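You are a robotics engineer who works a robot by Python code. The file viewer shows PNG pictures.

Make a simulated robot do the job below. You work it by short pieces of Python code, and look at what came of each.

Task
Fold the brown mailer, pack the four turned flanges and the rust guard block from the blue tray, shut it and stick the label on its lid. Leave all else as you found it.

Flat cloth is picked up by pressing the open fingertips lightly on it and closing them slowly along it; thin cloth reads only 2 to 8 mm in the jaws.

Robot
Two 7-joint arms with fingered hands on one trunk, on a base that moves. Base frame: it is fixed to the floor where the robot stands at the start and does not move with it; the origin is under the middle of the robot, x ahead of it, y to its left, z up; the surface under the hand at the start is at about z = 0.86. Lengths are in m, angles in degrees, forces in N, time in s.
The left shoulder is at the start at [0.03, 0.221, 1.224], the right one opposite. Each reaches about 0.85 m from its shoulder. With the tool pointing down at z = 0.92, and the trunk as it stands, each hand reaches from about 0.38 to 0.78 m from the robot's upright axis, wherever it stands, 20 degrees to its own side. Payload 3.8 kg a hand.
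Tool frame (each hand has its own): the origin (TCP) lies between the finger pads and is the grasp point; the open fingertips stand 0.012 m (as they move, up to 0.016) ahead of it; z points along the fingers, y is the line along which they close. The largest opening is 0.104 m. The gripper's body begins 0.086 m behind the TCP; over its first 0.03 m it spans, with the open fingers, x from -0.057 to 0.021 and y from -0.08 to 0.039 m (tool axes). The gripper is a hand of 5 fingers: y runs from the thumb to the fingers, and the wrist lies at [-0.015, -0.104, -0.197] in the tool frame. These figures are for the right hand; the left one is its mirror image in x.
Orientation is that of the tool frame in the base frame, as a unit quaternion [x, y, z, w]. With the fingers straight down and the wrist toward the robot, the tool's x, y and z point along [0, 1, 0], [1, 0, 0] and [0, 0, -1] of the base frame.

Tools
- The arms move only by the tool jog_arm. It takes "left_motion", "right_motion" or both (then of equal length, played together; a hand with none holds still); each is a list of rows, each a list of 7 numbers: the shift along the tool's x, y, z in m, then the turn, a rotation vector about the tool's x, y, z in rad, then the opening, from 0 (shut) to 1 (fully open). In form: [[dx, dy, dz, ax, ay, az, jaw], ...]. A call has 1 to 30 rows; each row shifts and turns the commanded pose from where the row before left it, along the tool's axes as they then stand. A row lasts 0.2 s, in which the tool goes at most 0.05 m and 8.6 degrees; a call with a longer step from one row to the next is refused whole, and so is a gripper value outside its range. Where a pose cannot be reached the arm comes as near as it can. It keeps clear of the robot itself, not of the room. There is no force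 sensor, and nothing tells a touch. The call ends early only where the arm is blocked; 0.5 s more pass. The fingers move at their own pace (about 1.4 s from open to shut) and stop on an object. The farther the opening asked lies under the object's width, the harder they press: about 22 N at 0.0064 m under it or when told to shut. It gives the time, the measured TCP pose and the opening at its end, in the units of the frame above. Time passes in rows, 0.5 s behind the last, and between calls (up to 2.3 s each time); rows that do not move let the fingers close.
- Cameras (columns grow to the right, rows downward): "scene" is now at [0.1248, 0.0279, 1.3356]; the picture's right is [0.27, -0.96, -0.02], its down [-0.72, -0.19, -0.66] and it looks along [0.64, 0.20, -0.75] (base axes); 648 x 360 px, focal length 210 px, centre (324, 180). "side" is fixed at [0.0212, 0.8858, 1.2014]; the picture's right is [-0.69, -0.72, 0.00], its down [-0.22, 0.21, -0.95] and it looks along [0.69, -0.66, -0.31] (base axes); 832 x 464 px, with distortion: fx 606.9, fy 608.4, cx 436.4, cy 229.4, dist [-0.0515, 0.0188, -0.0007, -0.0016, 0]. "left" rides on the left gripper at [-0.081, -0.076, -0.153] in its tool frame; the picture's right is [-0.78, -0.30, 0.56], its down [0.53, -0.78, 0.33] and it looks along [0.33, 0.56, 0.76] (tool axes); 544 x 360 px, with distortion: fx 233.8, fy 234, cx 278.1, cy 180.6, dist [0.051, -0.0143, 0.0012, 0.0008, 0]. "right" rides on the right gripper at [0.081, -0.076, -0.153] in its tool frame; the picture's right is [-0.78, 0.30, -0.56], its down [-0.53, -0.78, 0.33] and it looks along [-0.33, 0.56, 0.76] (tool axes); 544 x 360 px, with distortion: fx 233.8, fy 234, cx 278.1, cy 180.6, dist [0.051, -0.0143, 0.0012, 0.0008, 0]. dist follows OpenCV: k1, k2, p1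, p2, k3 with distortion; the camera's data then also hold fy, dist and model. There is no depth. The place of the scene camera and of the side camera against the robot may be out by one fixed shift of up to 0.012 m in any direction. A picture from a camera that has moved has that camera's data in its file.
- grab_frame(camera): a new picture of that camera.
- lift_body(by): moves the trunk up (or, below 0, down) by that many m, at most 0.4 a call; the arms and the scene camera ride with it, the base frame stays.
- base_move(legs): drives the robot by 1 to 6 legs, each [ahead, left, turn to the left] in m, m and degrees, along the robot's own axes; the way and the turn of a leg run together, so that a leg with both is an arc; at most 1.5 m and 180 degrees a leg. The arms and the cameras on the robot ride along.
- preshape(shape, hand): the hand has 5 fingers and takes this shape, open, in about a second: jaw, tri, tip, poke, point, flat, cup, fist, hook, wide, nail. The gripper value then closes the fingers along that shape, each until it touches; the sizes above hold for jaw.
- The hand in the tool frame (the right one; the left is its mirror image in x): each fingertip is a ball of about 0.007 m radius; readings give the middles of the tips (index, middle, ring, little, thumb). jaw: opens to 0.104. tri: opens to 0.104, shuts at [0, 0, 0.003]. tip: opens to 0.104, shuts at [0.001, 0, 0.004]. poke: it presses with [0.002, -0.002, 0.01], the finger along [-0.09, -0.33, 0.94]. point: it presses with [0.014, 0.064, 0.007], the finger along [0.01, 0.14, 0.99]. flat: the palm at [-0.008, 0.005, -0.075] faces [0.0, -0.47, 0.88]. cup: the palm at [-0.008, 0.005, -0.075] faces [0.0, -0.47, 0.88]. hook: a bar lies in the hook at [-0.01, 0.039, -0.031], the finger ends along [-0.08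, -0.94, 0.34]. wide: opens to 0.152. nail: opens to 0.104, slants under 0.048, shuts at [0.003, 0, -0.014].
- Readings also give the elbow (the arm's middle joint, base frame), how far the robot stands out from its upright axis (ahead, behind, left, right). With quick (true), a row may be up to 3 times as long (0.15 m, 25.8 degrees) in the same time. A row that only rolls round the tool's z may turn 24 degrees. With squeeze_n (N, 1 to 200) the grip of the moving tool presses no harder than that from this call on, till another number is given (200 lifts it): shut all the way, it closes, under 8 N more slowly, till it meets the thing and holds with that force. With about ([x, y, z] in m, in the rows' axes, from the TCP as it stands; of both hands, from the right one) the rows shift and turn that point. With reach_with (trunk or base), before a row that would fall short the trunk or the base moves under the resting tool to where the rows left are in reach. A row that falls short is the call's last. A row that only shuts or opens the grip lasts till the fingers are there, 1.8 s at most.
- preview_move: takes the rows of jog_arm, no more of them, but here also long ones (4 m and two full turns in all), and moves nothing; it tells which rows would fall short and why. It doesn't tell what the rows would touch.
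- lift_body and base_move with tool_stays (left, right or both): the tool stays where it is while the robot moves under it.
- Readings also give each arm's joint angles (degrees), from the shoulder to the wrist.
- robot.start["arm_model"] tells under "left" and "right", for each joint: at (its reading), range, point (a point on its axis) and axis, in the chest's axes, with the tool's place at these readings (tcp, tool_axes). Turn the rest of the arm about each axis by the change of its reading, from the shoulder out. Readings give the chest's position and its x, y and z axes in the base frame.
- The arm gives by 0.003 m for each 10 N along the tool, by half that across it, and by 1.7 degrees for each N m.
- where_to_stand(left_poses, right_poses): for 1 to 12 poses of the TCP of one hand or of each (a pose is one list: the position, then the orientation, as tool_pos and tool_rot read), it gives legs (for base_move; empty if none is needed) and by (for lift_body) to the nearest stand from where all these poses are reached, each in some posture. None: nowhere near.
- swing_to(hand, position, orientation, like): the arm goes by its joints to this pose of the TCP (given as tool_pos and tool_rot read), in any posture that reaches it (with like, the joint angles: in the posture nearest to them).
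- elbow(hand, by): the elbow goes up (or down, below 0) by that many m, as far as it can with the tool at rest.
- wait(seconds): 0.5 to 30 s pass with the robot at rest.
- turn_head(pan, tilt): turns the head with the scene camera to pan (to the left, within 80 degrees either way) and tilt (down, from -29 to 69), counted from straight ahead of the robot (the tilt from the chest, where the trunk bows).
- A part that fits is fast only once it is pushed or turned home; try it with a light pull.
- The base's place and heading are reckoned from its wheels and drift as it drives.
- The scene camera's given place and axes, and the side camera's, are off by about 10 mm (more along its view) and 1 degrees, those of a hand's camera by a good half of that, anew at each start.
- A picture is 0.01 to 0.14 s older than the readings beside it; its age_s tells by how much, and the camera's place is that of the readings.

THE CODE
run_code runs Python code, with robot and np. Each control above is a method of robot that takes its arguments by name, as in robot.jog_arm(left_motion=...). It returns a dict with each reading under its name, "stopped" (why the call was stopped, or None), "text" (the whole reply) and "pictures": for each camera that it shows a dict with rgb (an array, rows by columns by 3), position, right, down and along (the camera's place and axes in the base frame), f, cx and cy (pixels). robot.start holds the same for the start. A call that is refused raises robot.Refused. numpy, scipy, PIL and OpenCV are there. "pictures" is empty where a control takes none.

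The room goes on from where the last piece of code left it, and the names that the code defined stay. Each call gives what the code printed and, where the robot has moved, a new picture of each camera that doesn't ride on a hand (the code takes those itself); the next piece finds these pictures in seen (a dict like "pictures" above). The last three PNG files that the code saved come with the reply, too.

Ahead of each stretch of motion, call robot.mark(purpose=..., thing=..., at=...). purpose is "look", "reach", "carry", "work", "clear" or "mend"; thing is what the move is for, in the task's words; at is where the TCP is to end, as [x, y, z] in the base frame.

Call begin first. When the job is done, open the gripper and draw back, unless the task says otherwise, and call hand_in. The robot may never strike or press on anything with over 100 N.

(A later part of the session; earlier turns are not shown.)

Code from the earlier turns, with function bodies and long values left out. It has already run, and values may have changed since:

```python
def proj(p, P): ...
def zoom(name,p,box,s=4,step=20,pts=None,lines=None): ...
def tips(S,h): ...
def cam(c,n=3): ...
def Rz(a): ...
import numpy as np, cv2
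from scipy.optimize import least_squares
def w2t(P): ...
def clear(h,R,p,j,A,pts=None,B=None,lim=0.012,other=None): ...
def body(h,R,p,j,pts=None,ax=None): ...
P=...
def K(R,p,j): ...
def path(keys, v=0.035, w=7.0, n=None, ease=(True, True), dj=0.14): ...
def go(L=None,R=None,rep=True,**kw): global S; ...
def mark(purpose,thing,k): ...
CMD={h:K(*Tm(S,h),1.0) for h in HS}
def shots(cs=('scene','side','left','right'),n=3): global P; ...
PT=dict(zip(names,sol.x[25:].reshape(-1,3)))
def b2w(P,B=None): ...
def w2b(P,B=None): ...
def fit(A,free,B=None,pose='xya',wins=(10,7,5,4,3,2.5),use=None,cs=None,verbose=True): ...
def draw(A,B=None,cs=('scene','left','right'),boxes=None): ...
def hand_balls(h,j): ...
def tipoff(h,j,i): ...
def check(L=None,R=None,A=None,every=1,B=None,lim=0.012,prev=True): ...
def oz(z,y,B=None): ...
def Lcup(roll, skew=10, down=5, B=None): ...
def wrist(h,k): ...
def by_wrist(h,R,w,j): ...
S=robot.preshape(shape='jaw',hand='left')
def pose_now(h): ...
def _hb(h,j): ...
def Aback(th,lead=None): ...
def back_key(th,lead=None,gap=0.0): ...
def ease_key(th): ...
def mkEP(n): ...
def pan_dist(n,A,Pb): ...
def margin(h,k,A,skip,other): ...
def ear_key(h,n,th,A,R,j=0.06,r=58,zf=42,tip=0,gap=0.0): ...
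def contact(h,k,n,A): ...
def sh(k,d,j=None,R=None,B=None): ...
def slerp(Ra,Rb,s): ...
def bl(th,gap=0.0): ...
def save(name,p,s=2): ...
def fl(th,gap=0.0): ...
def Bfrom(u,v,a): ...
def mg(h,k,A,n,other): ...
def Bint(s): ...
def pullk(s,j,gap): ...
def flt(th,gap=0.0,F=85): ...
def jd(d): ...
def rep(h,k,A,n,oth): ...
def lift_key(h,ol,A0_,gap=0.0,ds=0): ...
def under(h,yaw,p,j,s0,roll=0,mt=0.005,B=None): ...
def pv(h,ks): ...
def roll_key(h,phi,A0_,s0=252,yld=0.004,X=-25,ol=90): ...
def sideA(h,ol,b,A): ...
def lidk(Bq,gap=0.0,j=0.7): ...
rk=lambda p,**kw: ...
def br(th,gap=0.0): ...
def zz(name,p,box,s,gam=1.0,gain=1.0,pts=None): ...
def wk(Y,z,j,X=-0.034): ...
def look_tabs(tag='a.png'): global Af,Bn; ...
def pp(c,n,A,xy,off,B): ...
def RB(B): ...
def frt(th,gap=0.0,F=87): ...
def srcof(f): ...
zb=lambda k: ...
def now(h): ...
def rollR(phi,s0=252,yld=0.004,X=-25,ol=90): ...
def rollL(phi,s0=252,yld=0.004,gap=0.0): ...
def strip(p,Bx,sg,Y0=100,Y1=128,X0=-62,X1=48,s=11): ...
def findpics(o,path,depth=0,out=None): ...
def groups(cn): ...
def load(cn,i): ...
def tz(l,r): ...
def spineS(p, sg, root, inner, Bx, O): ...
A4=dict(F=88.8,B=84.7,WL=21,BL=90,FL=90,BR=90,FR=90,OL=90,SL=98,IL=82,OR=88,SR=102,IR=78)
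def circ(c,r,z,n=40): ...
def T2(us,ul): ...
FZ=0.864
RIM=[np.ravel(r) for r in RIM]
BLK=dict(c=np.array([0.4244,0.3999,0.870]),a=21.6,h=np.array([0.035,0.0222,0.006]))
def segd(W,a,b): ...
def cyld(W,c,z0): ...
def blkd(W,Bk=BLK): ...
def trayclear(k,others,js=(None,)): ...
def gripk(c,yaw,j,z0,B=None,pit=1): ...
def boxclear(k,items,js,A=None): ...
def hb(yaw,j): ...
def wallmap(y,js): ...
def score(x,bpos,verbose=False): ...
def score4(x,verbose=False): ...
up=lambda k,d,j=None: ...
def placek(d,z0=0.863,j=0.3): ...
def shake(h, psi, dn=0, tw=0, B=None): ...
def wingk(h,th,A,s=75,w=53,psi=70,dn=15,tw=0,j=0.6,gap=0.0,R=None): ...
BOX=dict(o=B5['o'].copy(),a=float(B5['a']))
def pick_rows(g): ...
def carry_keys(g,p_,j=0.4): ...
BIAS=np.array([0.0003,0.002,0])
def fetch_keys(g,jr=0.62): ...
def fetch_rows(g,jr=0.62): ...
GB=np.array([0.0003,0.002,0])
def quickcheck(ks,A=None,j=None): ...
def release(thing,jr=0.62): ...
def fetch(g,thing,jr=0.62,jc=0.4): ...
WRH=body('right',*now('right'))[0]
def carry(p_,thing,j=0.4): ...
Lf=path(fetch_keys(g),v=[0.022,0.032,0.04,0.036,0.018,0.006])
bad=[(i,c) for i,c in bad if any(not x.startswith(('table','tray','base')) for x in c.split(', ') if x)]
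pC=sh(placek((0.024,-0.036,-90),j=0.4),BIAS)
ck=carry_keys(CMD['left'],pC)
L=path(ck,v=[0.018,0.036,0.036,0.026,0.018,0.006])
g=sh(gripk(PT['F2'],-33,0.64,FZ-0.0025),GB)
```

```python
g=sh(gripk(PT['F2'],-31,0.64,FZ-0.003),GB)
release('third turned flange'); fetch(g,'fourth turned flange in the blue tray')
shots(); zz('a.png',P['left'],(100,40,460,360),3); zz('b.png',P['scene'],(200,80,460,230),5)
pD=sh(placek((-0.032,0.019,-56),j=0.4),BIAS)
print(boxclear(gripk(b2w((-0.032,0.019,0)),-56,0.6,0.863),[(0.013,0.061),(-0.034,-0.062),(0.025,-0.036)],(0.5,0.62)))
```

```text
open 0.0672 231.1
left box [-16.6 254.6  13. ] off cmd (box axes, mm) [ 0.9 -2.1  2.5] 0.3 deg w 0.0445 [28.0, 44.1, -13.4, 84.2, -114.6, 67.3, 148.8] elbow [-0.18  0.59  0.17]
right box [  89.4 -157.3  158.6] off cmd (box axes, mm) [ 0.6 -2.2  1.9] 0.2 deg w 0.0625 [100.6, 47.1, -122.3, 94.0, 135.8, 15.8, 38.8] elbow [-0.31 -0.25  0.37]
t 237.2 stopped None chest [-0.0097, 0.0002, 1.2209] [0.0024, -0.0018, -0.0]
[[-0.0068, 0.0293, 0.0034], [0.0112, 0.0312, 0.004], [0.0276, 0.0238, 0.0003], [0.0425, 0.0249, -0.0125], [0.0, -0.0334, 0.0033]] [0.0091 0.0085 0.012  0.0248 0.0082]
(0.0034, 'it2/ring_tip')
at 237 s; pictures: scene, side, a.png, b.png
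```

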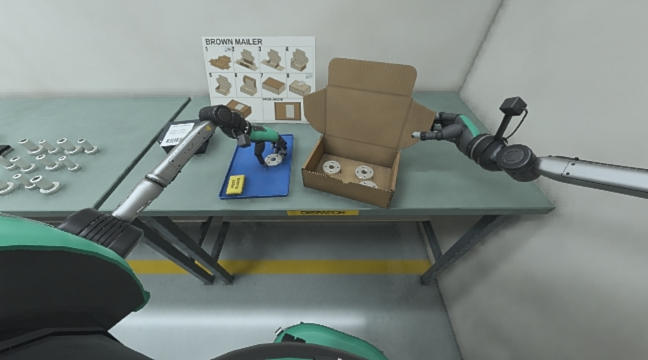

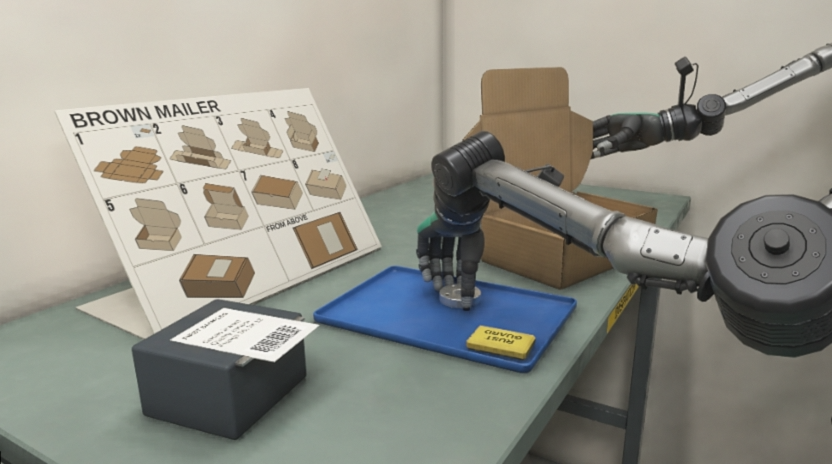

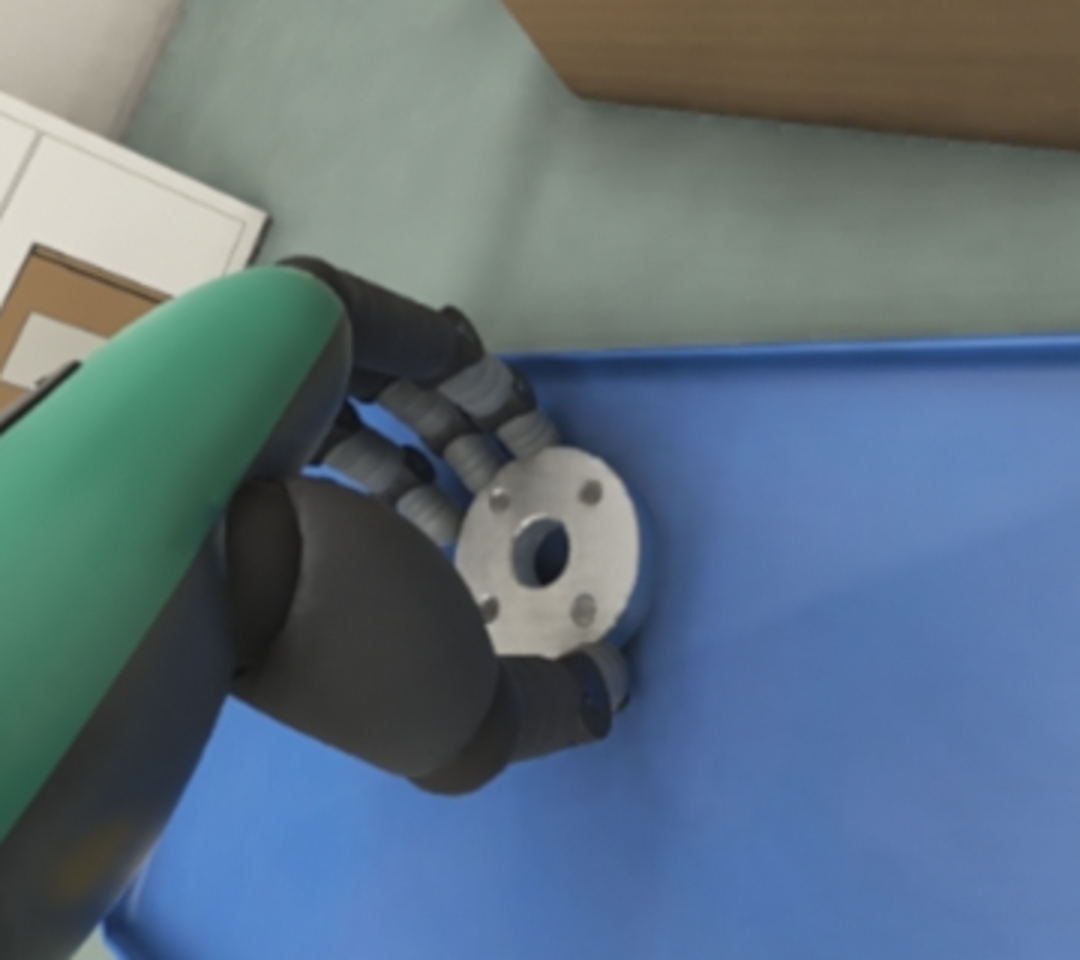

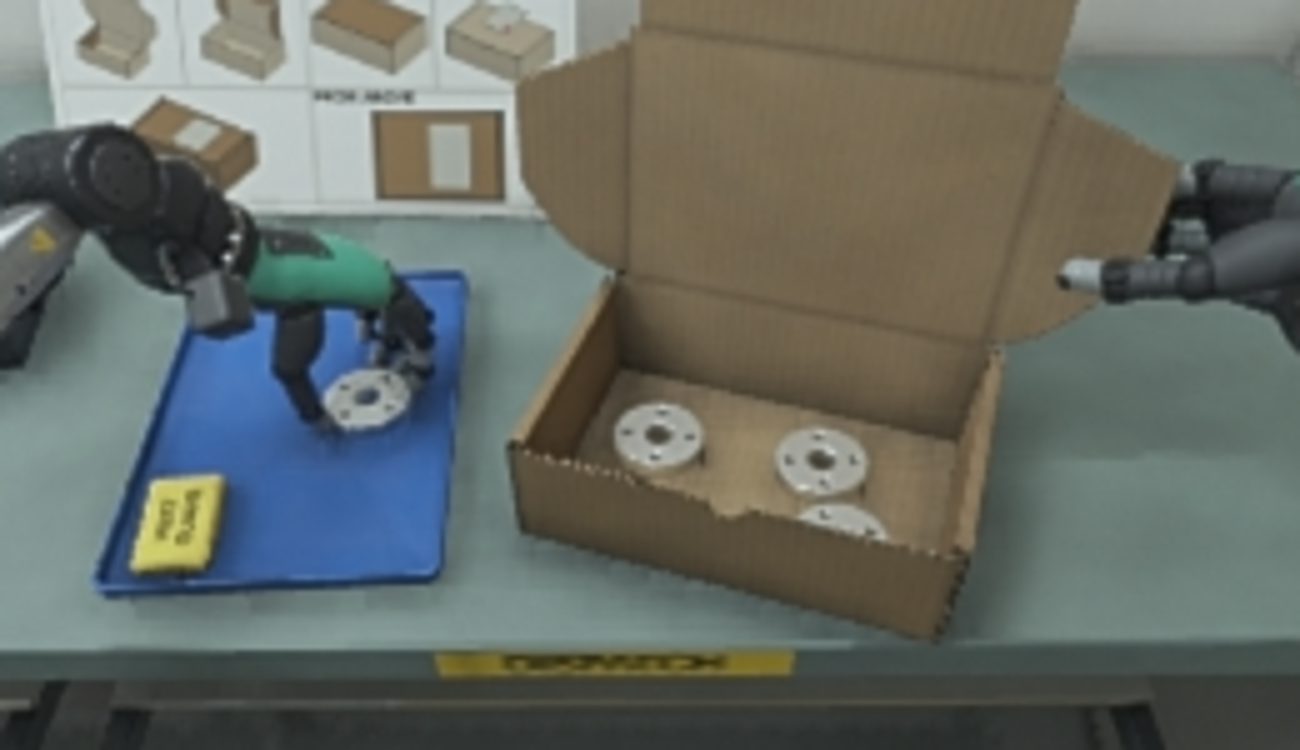

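```python
pD=sh(placek((-0.034,0.0215,-56),j=0.4),BIAS+[0,0,-0.0005])
carry(pD,'fourth turned flange into the brown mailer')
shots(('left',)); zz('a.png',P['left'],(100,40,460,360),3)
yb=BLK['a']-90-BOX['a']
gb=sh(gripk(BLK['c'],yb,0.56,FZ-0.0025),GB)
ks=fetch_keys(gb,0.58)[:5]; ks[-1]=up(gb,0.034)
Lf=path(ks,v=[0.022,0.032,0.04,0.032]); quickcheck(Lf); t=pv('left',Lf); print(yb,t)
assert 'every row' in t
release('fourth turned flange',0.58)
mark('reach','rust guard block in the blue tray',gb); go(Lf,None)
shots(n=4)
cs=np.array([[sx*0.035,sy*0.0222,0.003] for sx,sy in [(-1,-1),(-1,1),(1,1),(1,-1),(-1,-1)]])@Rz(BLK['a']).T+BLK['c']
zoom('b.png',P['left'],(220,140,420,340),6,lines=[cs,[RIM[1],RIM[2],RIM[3]]],pts=tips(S,'left'))
zoom('c.png',P['side'],(440,260,570,380),9,lines=[cs,[RIM[1],RIM[2],RIM[3]]],pts=tips(S,'left'))
```

```text
left box [-35.2  20.3  11.8] off cmd (box axes, mm) [ 0.2 -2.1  2.3] 0.3 deg w 0.0456 [35.3, 29.4, -32.2, 93.5, -121.2, 71.3, 150.8] elbow [-0.15  0.51  0.15]
right box [  89.7 -157.1  158.4] off cmd (box axes, mm) [ 1.  -2.   1.7] 0.2 deg w 0.0625 [100.4, 47.0, -122.2, 93.9, 135.6, 15.8, 38.8] elbow [-0.31 -0.25  0.37]
t 240.7 stopped None chest [-0.0094, 0.0004, 1.2217] [0.0024, -0.0018, -0.0]
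[[-0.0055, 0.0292, 0.0038], [0.0105, 0.0304, 0.0033], [0.0276, 0.0238, 0.0003], [0.0425, 0.0249, -0.0125], [0.0007, -0.0341, 0.0033]] [ 8.5  9.1 12.  24.9  7.9]
0 [-35.  22.  17.] F/thumb 10
-64.91991229503172 every row is in reach
open 0.0613 242.2
left box [-146.8  309.8   45.6] off cmd (box axes, mm) [ 1.5 -3.3  0.6] 0.4 deg w 0.0592 [8.7, 57.1, 5.5, 91.1, -87.4, 86.0, 111.1] elbow [-0.24  0.65  0.2 ]
right box [  89.7 -157.1  158.4] off cmd (box axes, mm) [ 1.  -2.   1.7] 0.2 deg w 0.0625 [100.5, 47.0, -122.2, 94.0, 135.7, 15.8, 38.8] elbow [-0.31 -0.25  0.37]
t 245.5 stopped None chest [-0.0094, 0.0005, 1.2215] [0.0024, -0.0018, -0.0]
at 246 s; pictures: scene, side, a.png, b.png, c.png
```

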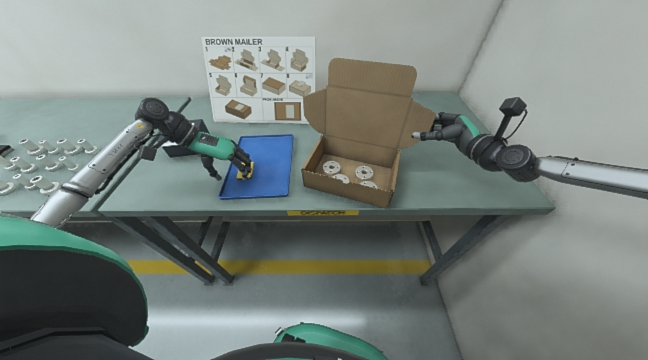

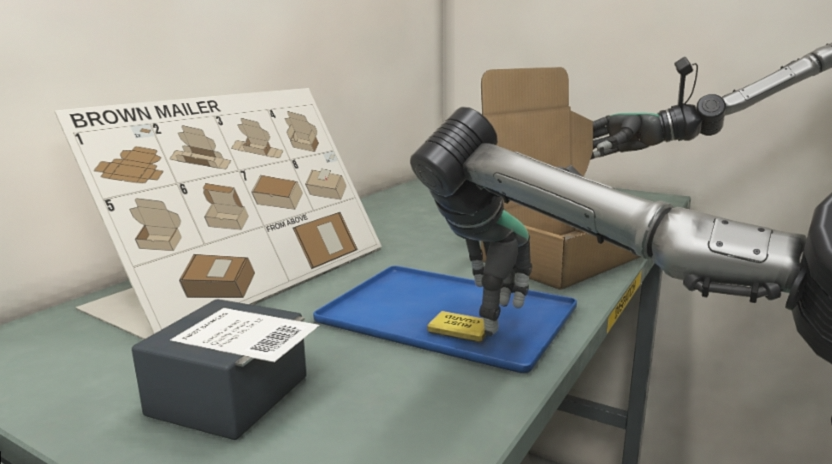

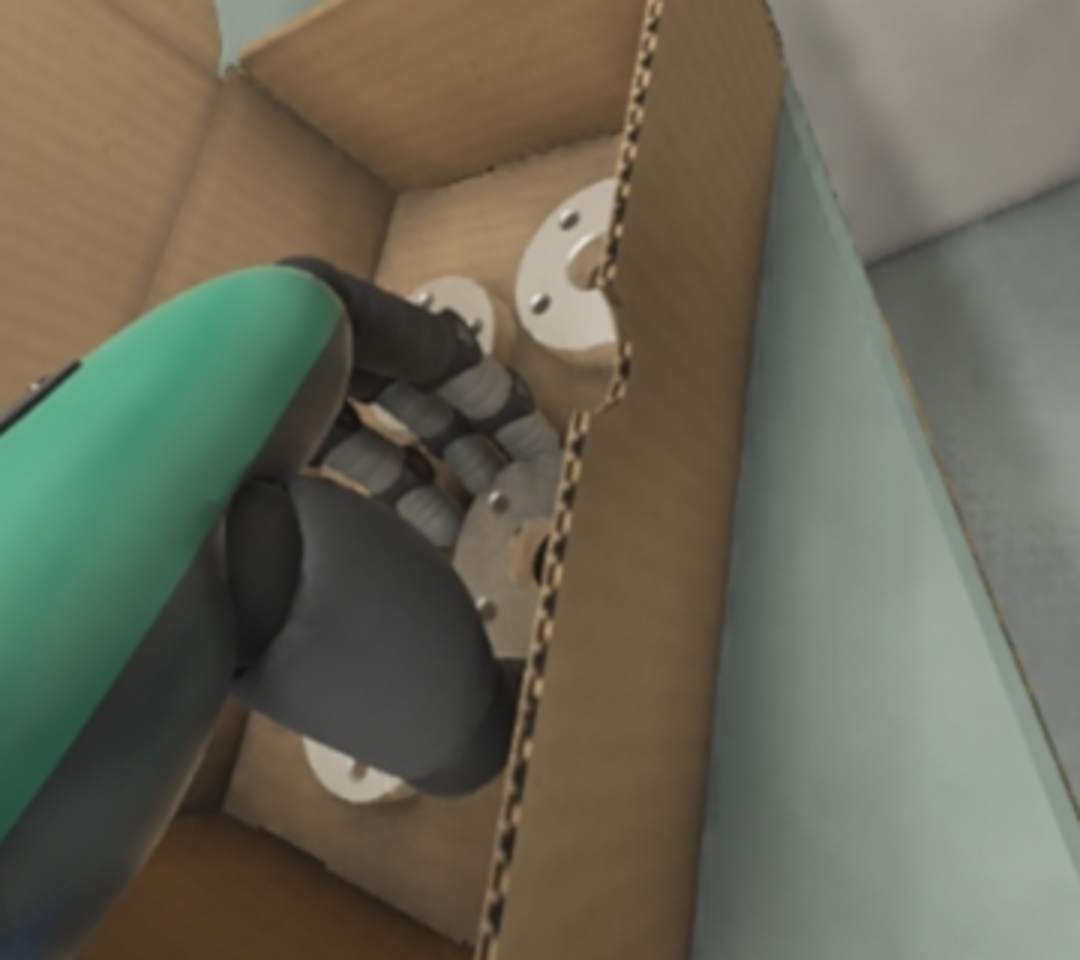

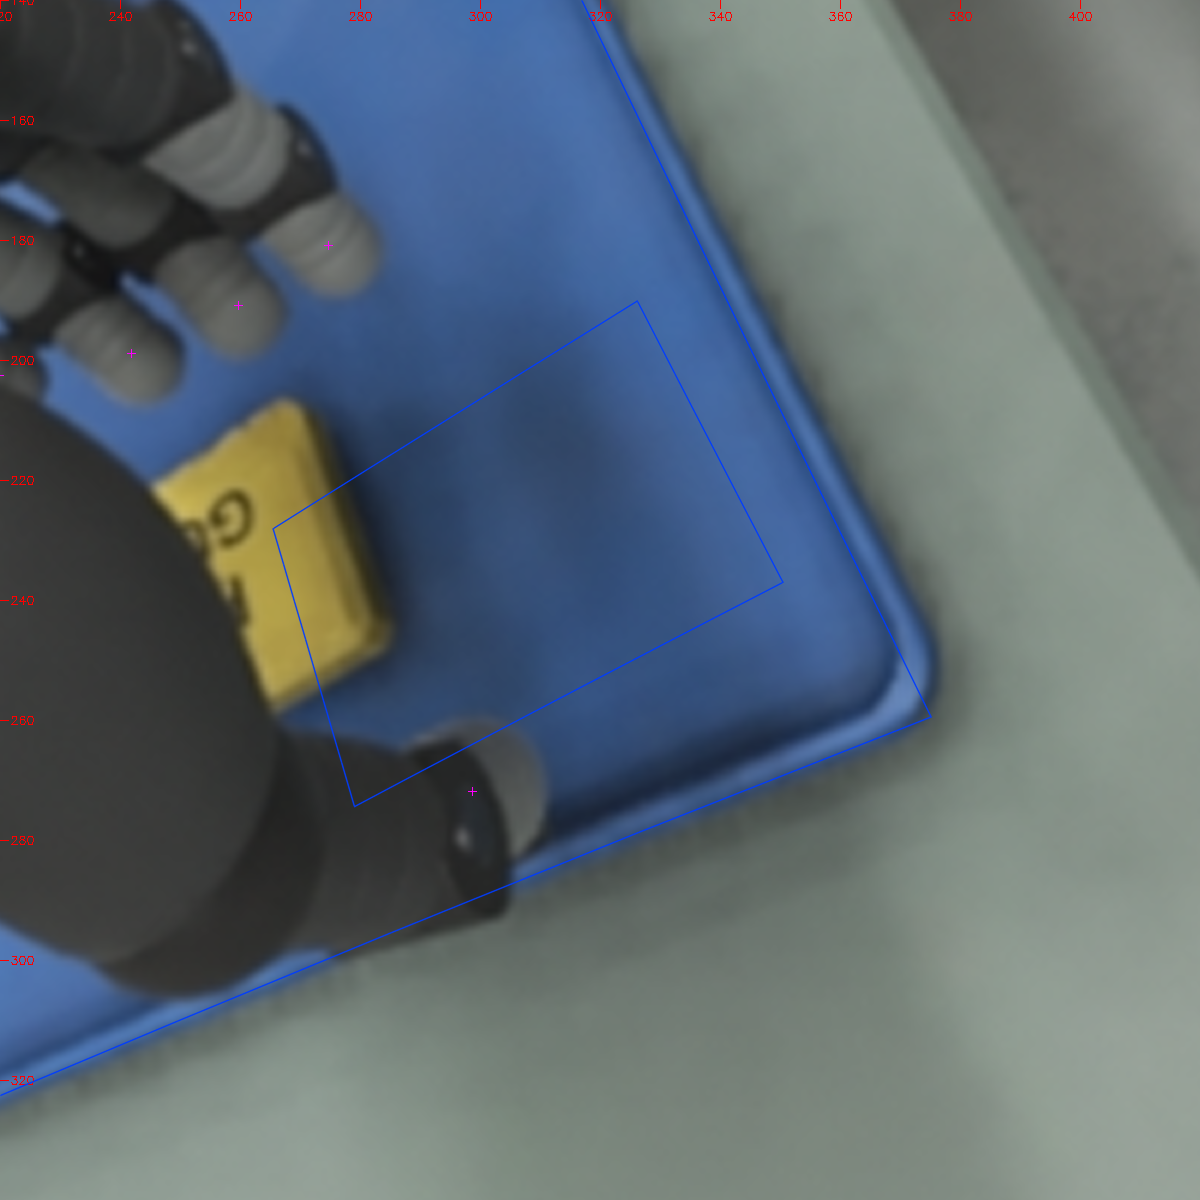

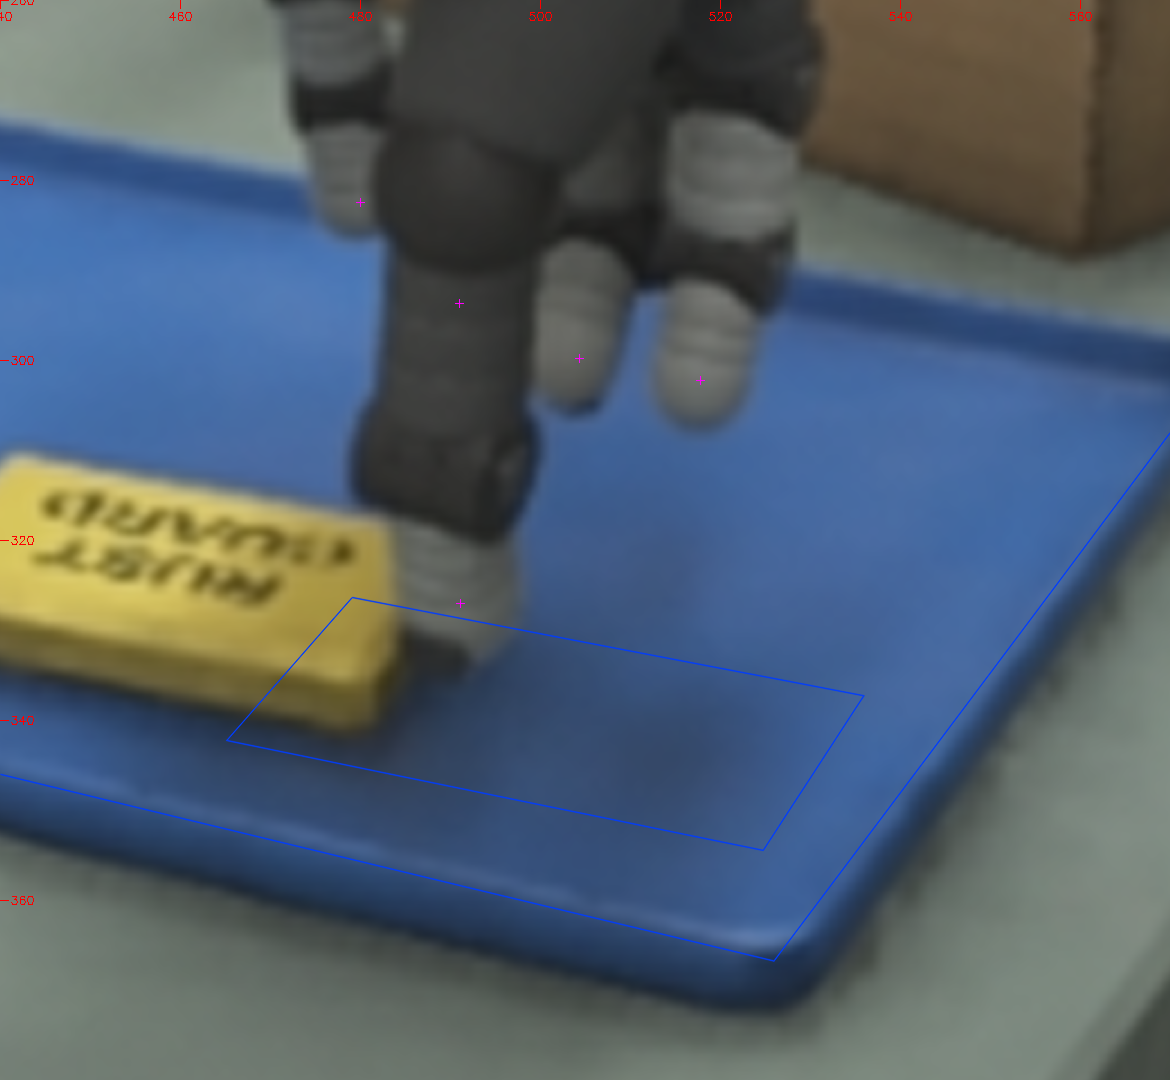

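```python
Ps=cam('side',8); l0=P['left']
zoom('a.png',Ps,(415,295,505,355),13,step=10)
zoom('b.png',l0,(230,190,310,270),13,step=10)
```

```text
at 246 s; pictures: a.png, b.png
```

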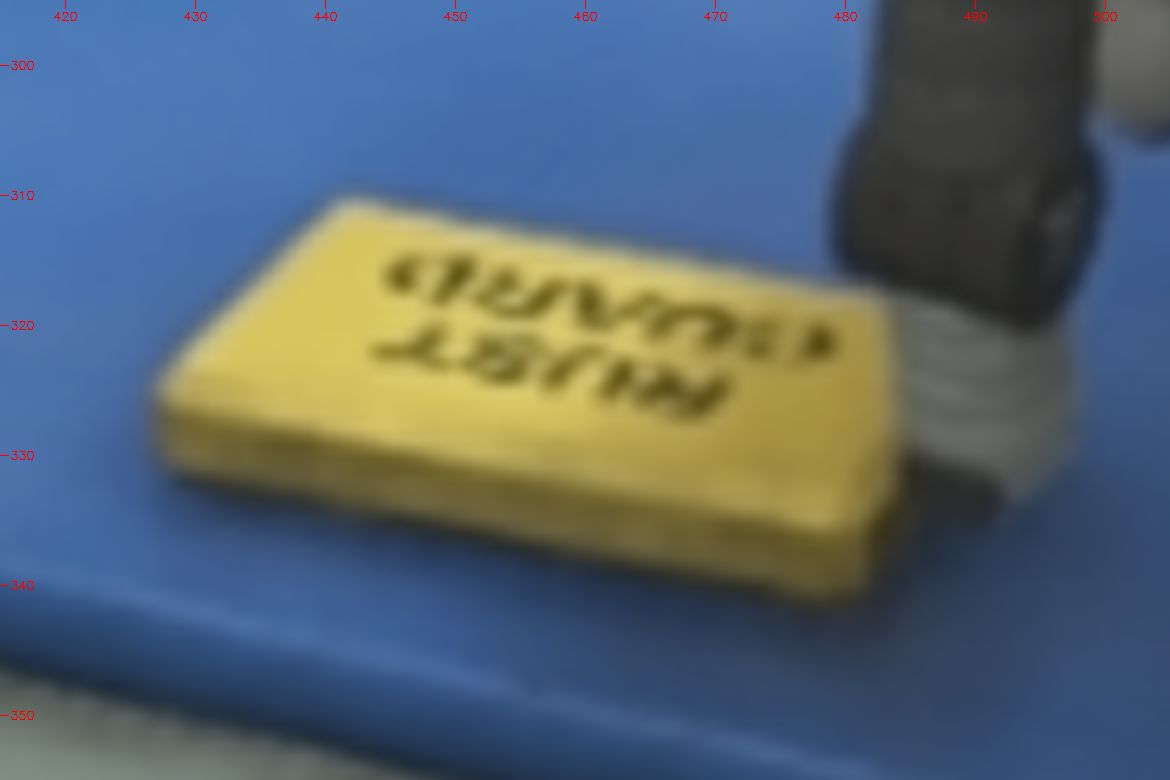

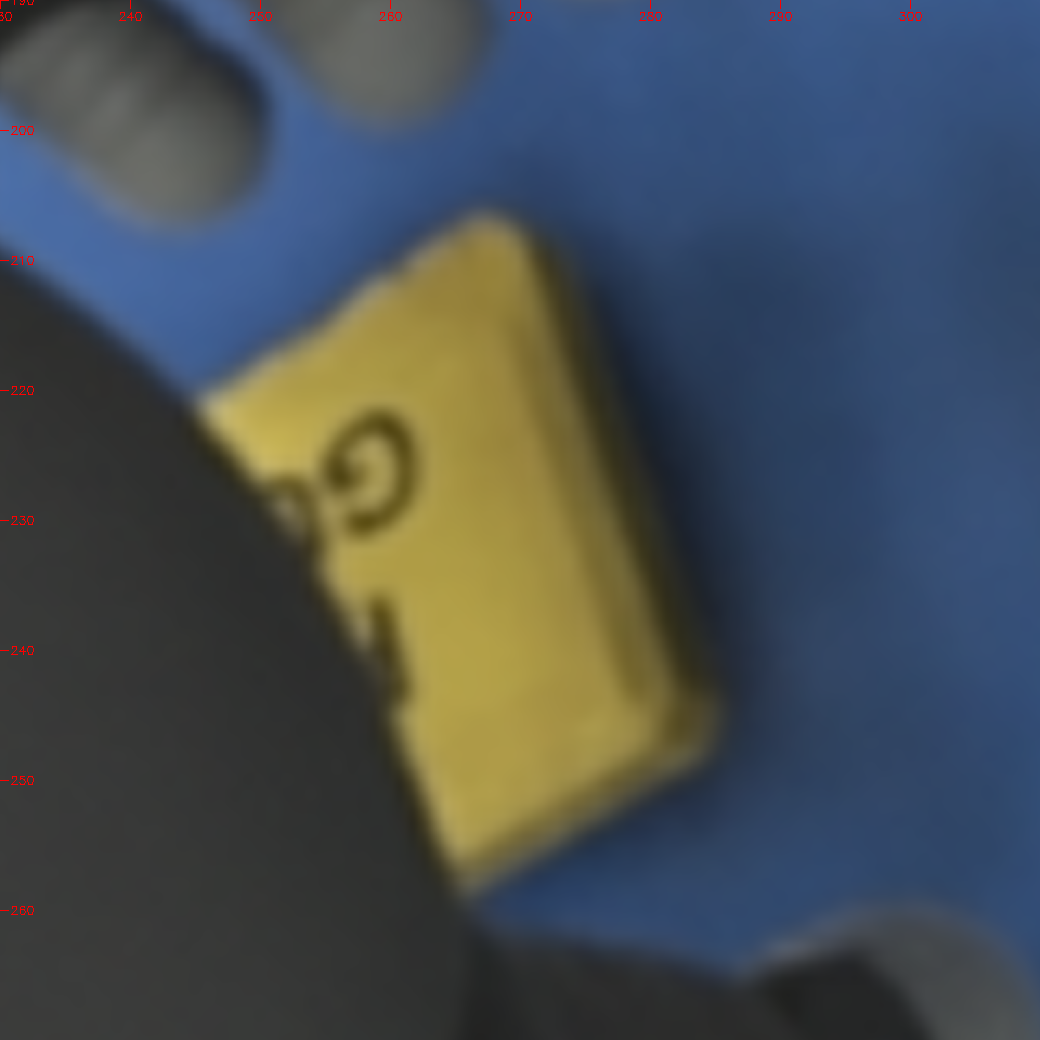

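```python
def bc(x,sx,sy): return np.array([x[0],x[1],0.8735])+Rz(x[2])@np.array([sx*0.035,sy*0.0222,0])
ob=[(Ps,(1,1),(426.7,325.8)),(Ps,(1,-1),(441.3,310.6)),(Ps,(-1,1),(481,336.5)),(l0,(-1,-1),(269,205.5)),(l0,(-1,1),(282,246))]
o=least_squares(lambda x:np.concatenate([proj(p,bc(x,*s)[None])[0]-u for p,s,u in ob]),[0.48,0.40,21]); print(o.x,o.fun.round(1),w2t(np.r_[o.x[:2],0.87]))
BLK=dict(c=np.r_[o.x[:2],0.870],a=o.x[2],h=BLK['h'])
yb=BLK['a']-90-BOX['a']; print(yb,trayclear(gripk(BLK['c'],yb,0.58,FZ),[],(None,0.4)))
gb=sh(gripk(BLK['c']-Rz(BLK['a'])@[0.003,0,0],yb,0.58,FZ-0.0025),GB+[0,0.0005,0])
Lf=path([CMD['left'],sh(gb,(-0.006,0,0.028)),up(gb,0.012),gb],v=[0.022,0.012,0.006])
for k in Lf:
    W,lab=body('left',*k); d=blkd(W[:,:3])-W[:,3]; print((w2b(k[1])*1000).round(0),round(d.min()*1000,1),lab[d.argmin()])
```

```text
[ 0.4859  0.403  21.6323] [-0.5 -0.3  0.1  0.7  0.  -0.1 -0.3 -0.8  0.3  0.4] [0.145  0.4758 0.0092]
-64.88757755475373 (0.01, 'rim/thumb_tip')
[-136.  315.   45.] 23.4 thumb_tip
[-116.  317.   43.] 20.3 thumb_tip
[-100.  319.   41.] 18.9 thumb_tip
[-93. 319.  34.] 17.1 thumb_tip
[-90. 319.  23.] 12.9 thumb_tip
[-90. 319.  17.] 11.6 thumb_tip
[-90. 319.  12.] 11.6 thumb_tip
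[-90. 319.  11.] 11.6 thumb_tip
at 246 s; pictures: none, as the robot has not moved
```

```python
gb=up(gb,-0.0005)
Lf=path([CMD['left'],sh(gb,(-0.006,0,0.028)),up(gb,0.012),gb],v=[0.022,0.012,0.006])+[K(gb[0],gb[1],j_) for j_ in (0.42,0.3,0.28,0.28)]
mark('reach','rust guard block in the blue tray',gb); go(Lf,None)
print(S['left_fingertips'],(tips(S,'left')[:,2]-FZ).round(4))
shots(); zz('a.png',P['left'],(100,40,460,360),3); zz('b.png',P['side'],(400,250,530,360),8)
pE=sh(gripk(b2w((0.021,-0.036,0)),-88,0.28,0.863+0.012-0.003),BIAS)
ck=carry_keys(CMD['left'],pE,0.28); L=path(ck,v=[0.018,0.036,0.036,0.026,0.018,0.006])
for i,k in enumerate(L): print(i,(w2b(k[1])*1000).round(0),clear('left',k[0],k[1],0.42,A4,None,None,0.016,WRH))
```

```text
left box [-89.8 318.3  14. ] off cmd (box axes, mm) [ 0.1 -0.8  3.5] 0.5 deg w 0.0354 [27.7, 50.8, -9.4, 73.5, -93.3, 85.8, 104.8] elbow [-0.18  0.62  0.2 ]
right box [  89.4 -157.1  158.5] off cmd (box axes, mm) [ 0.7 -2.   1.8] 0.2 deg w 0.0625 [100.5, 47.0, -122.2, 94.0, 135.6, 15.8, 38.8] elbow [-0.31 -0.25  0.37]
t 248.8 stopped None chest [-0.0097, 0.0004, 1.2215] [0.0024, -0.0018, -0.0]
[[-0.0056, 0.0252, 0.0042], [0.0114, 0.0249, 0.0042], [0.0267, 0.0237, 0.0013], [0.0437, 0.0224, -0.0118], [-0.0004, -0.0292, 0.0029]] [0.0091 0.0092 0.0121 0.0253 0.0098]
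0 [-90. 319.  19.] table/thumb_tip 10, tray/thumb_tip -6
1 [-90. 319.  34.] tray/thumb_tip 10
2 [-90. 318.  51.] 
3 [-84. 299.  69.] 
4 [-73. 265.  86.] 
5 [-61. 224. 100.] 
6 [-48. 185. 108.] 
7 [-38. 150. 108.] 
8 [-26. 111. 107.] 
9 [-13.  70. 107.] 
10 [ -1.  32. 105.] 
11 [  8.   0. 103.] 
12 [ 15. -21. 100.] 
13 [ 19. -32.  81.] 
14 [ 19. -34.  56.] B/little_tip 16, lid/little 16
15 [ 19. -34.  38.] B/little_tip 14, lid/little 14
16 [ 19. -34.  28.] B/little_tip 13, lid/little 14
17 [ 19. -34.  22.] table/thumb_tip 14, base/thumb_tip 11, B/little_tip 12, lid/little 14
18 [ 19. -34.  22.] table/thumb_tip 13, base/thumb_tip 11, B/little_tip 12, lid/little 13
at 249 s; pictures: scene, side, a.png, b.png
```

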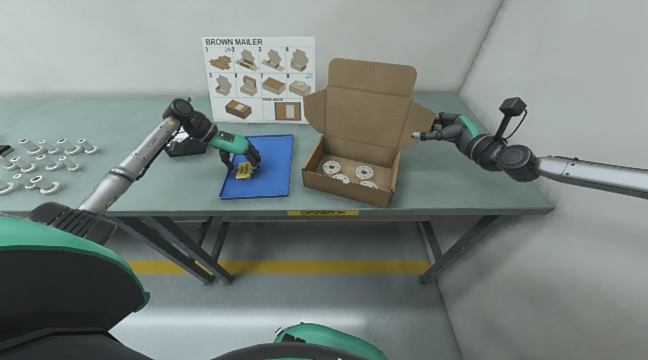

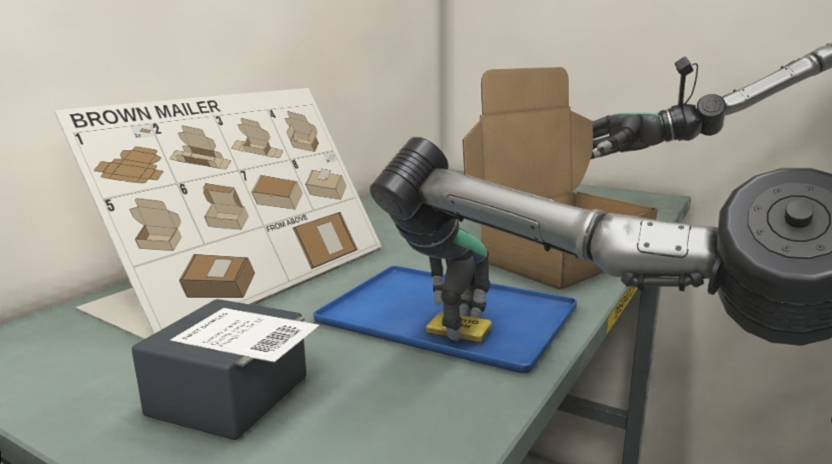

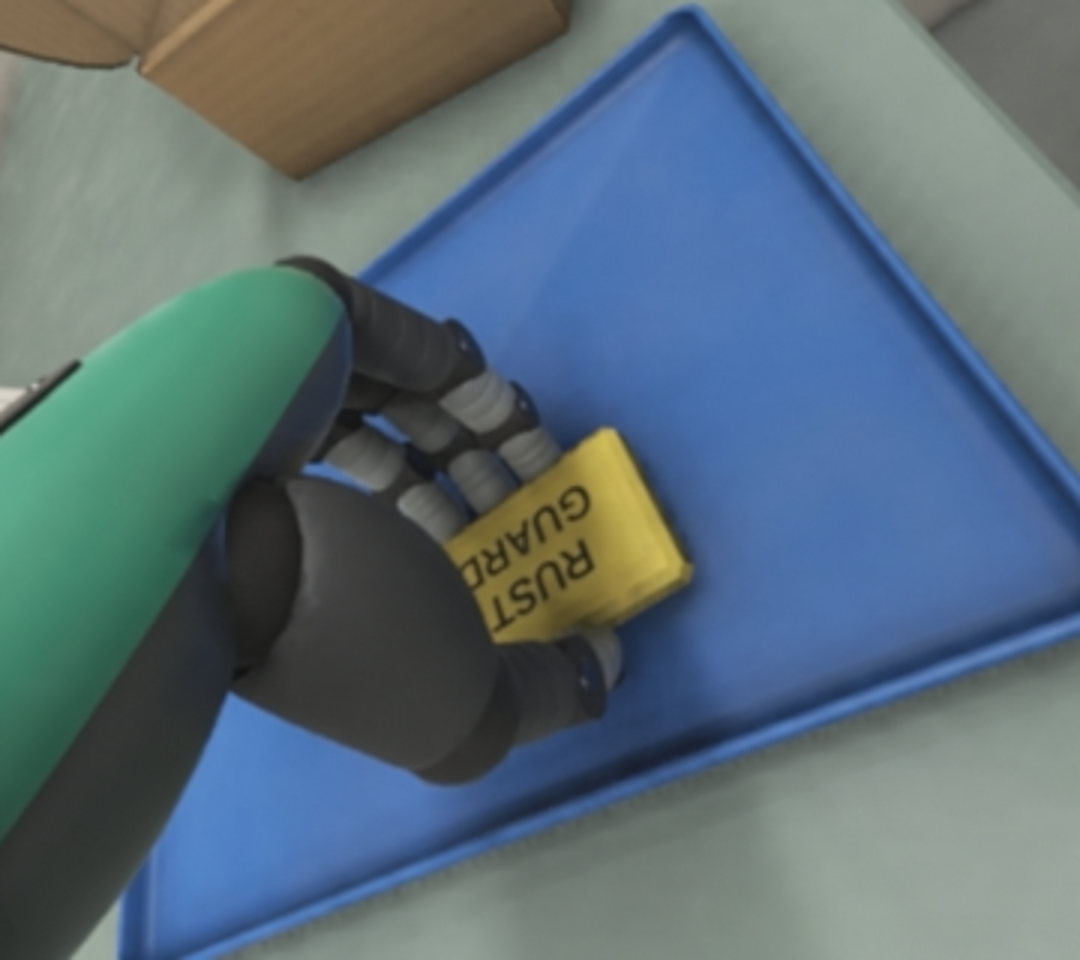

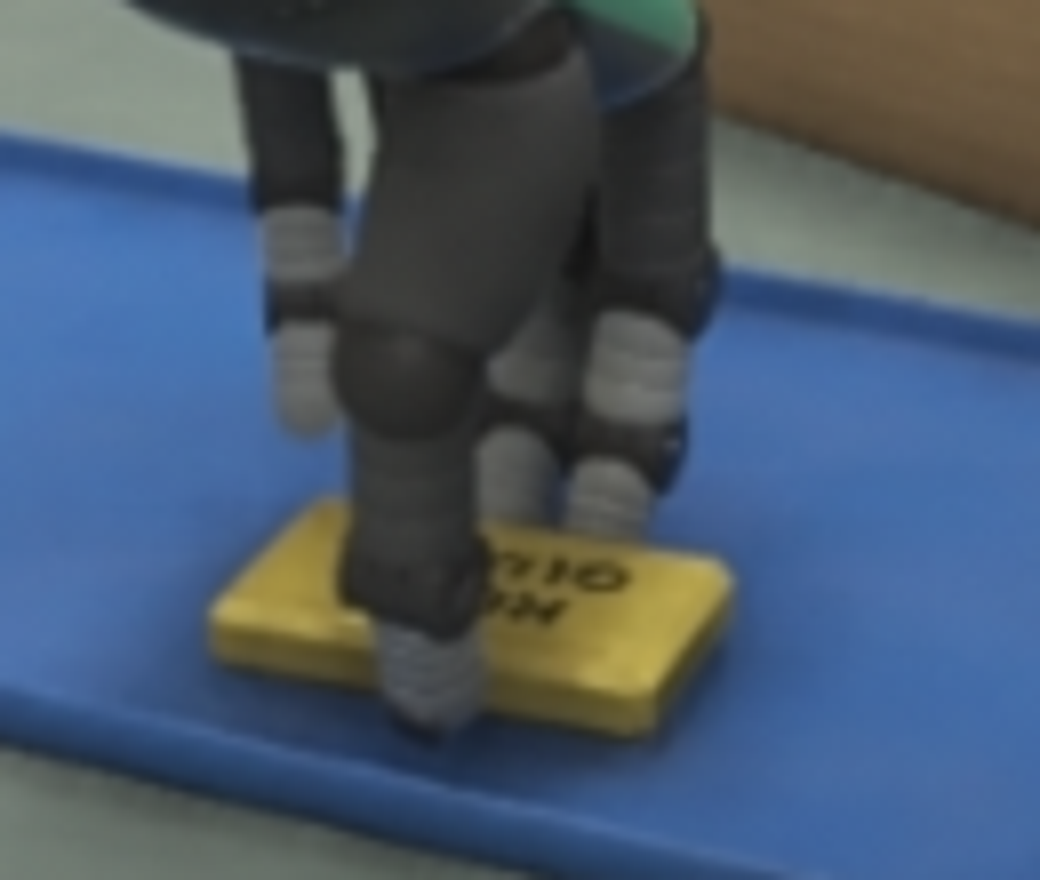

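```python
pE=sh(gripk(b2w((0.0225,-0.035,0)),-88,0.28,0.863+0.012-0.003),BIAS)
ck=carry_keys(CMD['left'],pE,0.28)+[up(pE,-0.005)]; L=path(ck,v=[0.018,0.036,0.036,0.026,0.018,0.006,0.004])
t=pv('left',L); assert 'every row' in t,t
mark('carry','rust guard block into the brown mailer',pE); go(L,None)
print(S['left_fingertips'],(w2b(tips(S,'left'))*1000).round(1))
shots(n=4)
A5,B5=fit(A4,['F','B','OR','OL','WL','WR','lid','T'],B=BOX,wins=(6,5,4,3,2.5,2))
draw(A5,B5)
```

```text
left box [ 21.9 -35.4  23.7] off cmd (box axes, mm) [ 1.1 -2.3  7.2] 0.4 deg w 0.0348 [58.0, 11.4, -38.5, 54.2, -107.8, 82.4, 110.7] elbow [-0.09  0.4   0.21]
right box [  89.7 -155.3  158.7] off cmd (box axes, mm) [ 1.  -0.2  2. ] 0.3 deg w 0.0625 [100.3, 47.0, -122.2, 93.9, 135.5, 15.8, 38.9] elbow [-0.31 -0.25  0.37]
t 253.0 stopped None chest [-0.0095, 0.001, 1.2213] [0.0024, -0.0018, -0.0]
[[-0.0054, 0.0244, 0.0043], [0.0106, 0.0235, 0.0043], [0.0279, 0.0231, 0.0003], [0.0432, 0.02, -0.0117], [-0.0001, -0.0293, 0.0032]] [[ 17.4 -60.   19.9]
 [ 33.4 -58.6  19.9]
 [ 50.6 -57.5  24. ]
 [ 65.7 -53.6  36.1]
 [ 20.8  -6.2  19.9]]
fit table [119.3 147.    2.2] a -3.2 p 0.0 r 0.0 F=90.0(0.2) B=86.6(0.4) OR=87.9(0.2) OL=97.2(0.3) WL=21.4(0.4) WR=-2.8(0.6) lid=-2.6(0.6) T=2.3(0.7) n [480, 405, 147, 138] med 0.36
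at 253 s; pictures: scene, side, a.png, b.png, c.png
```

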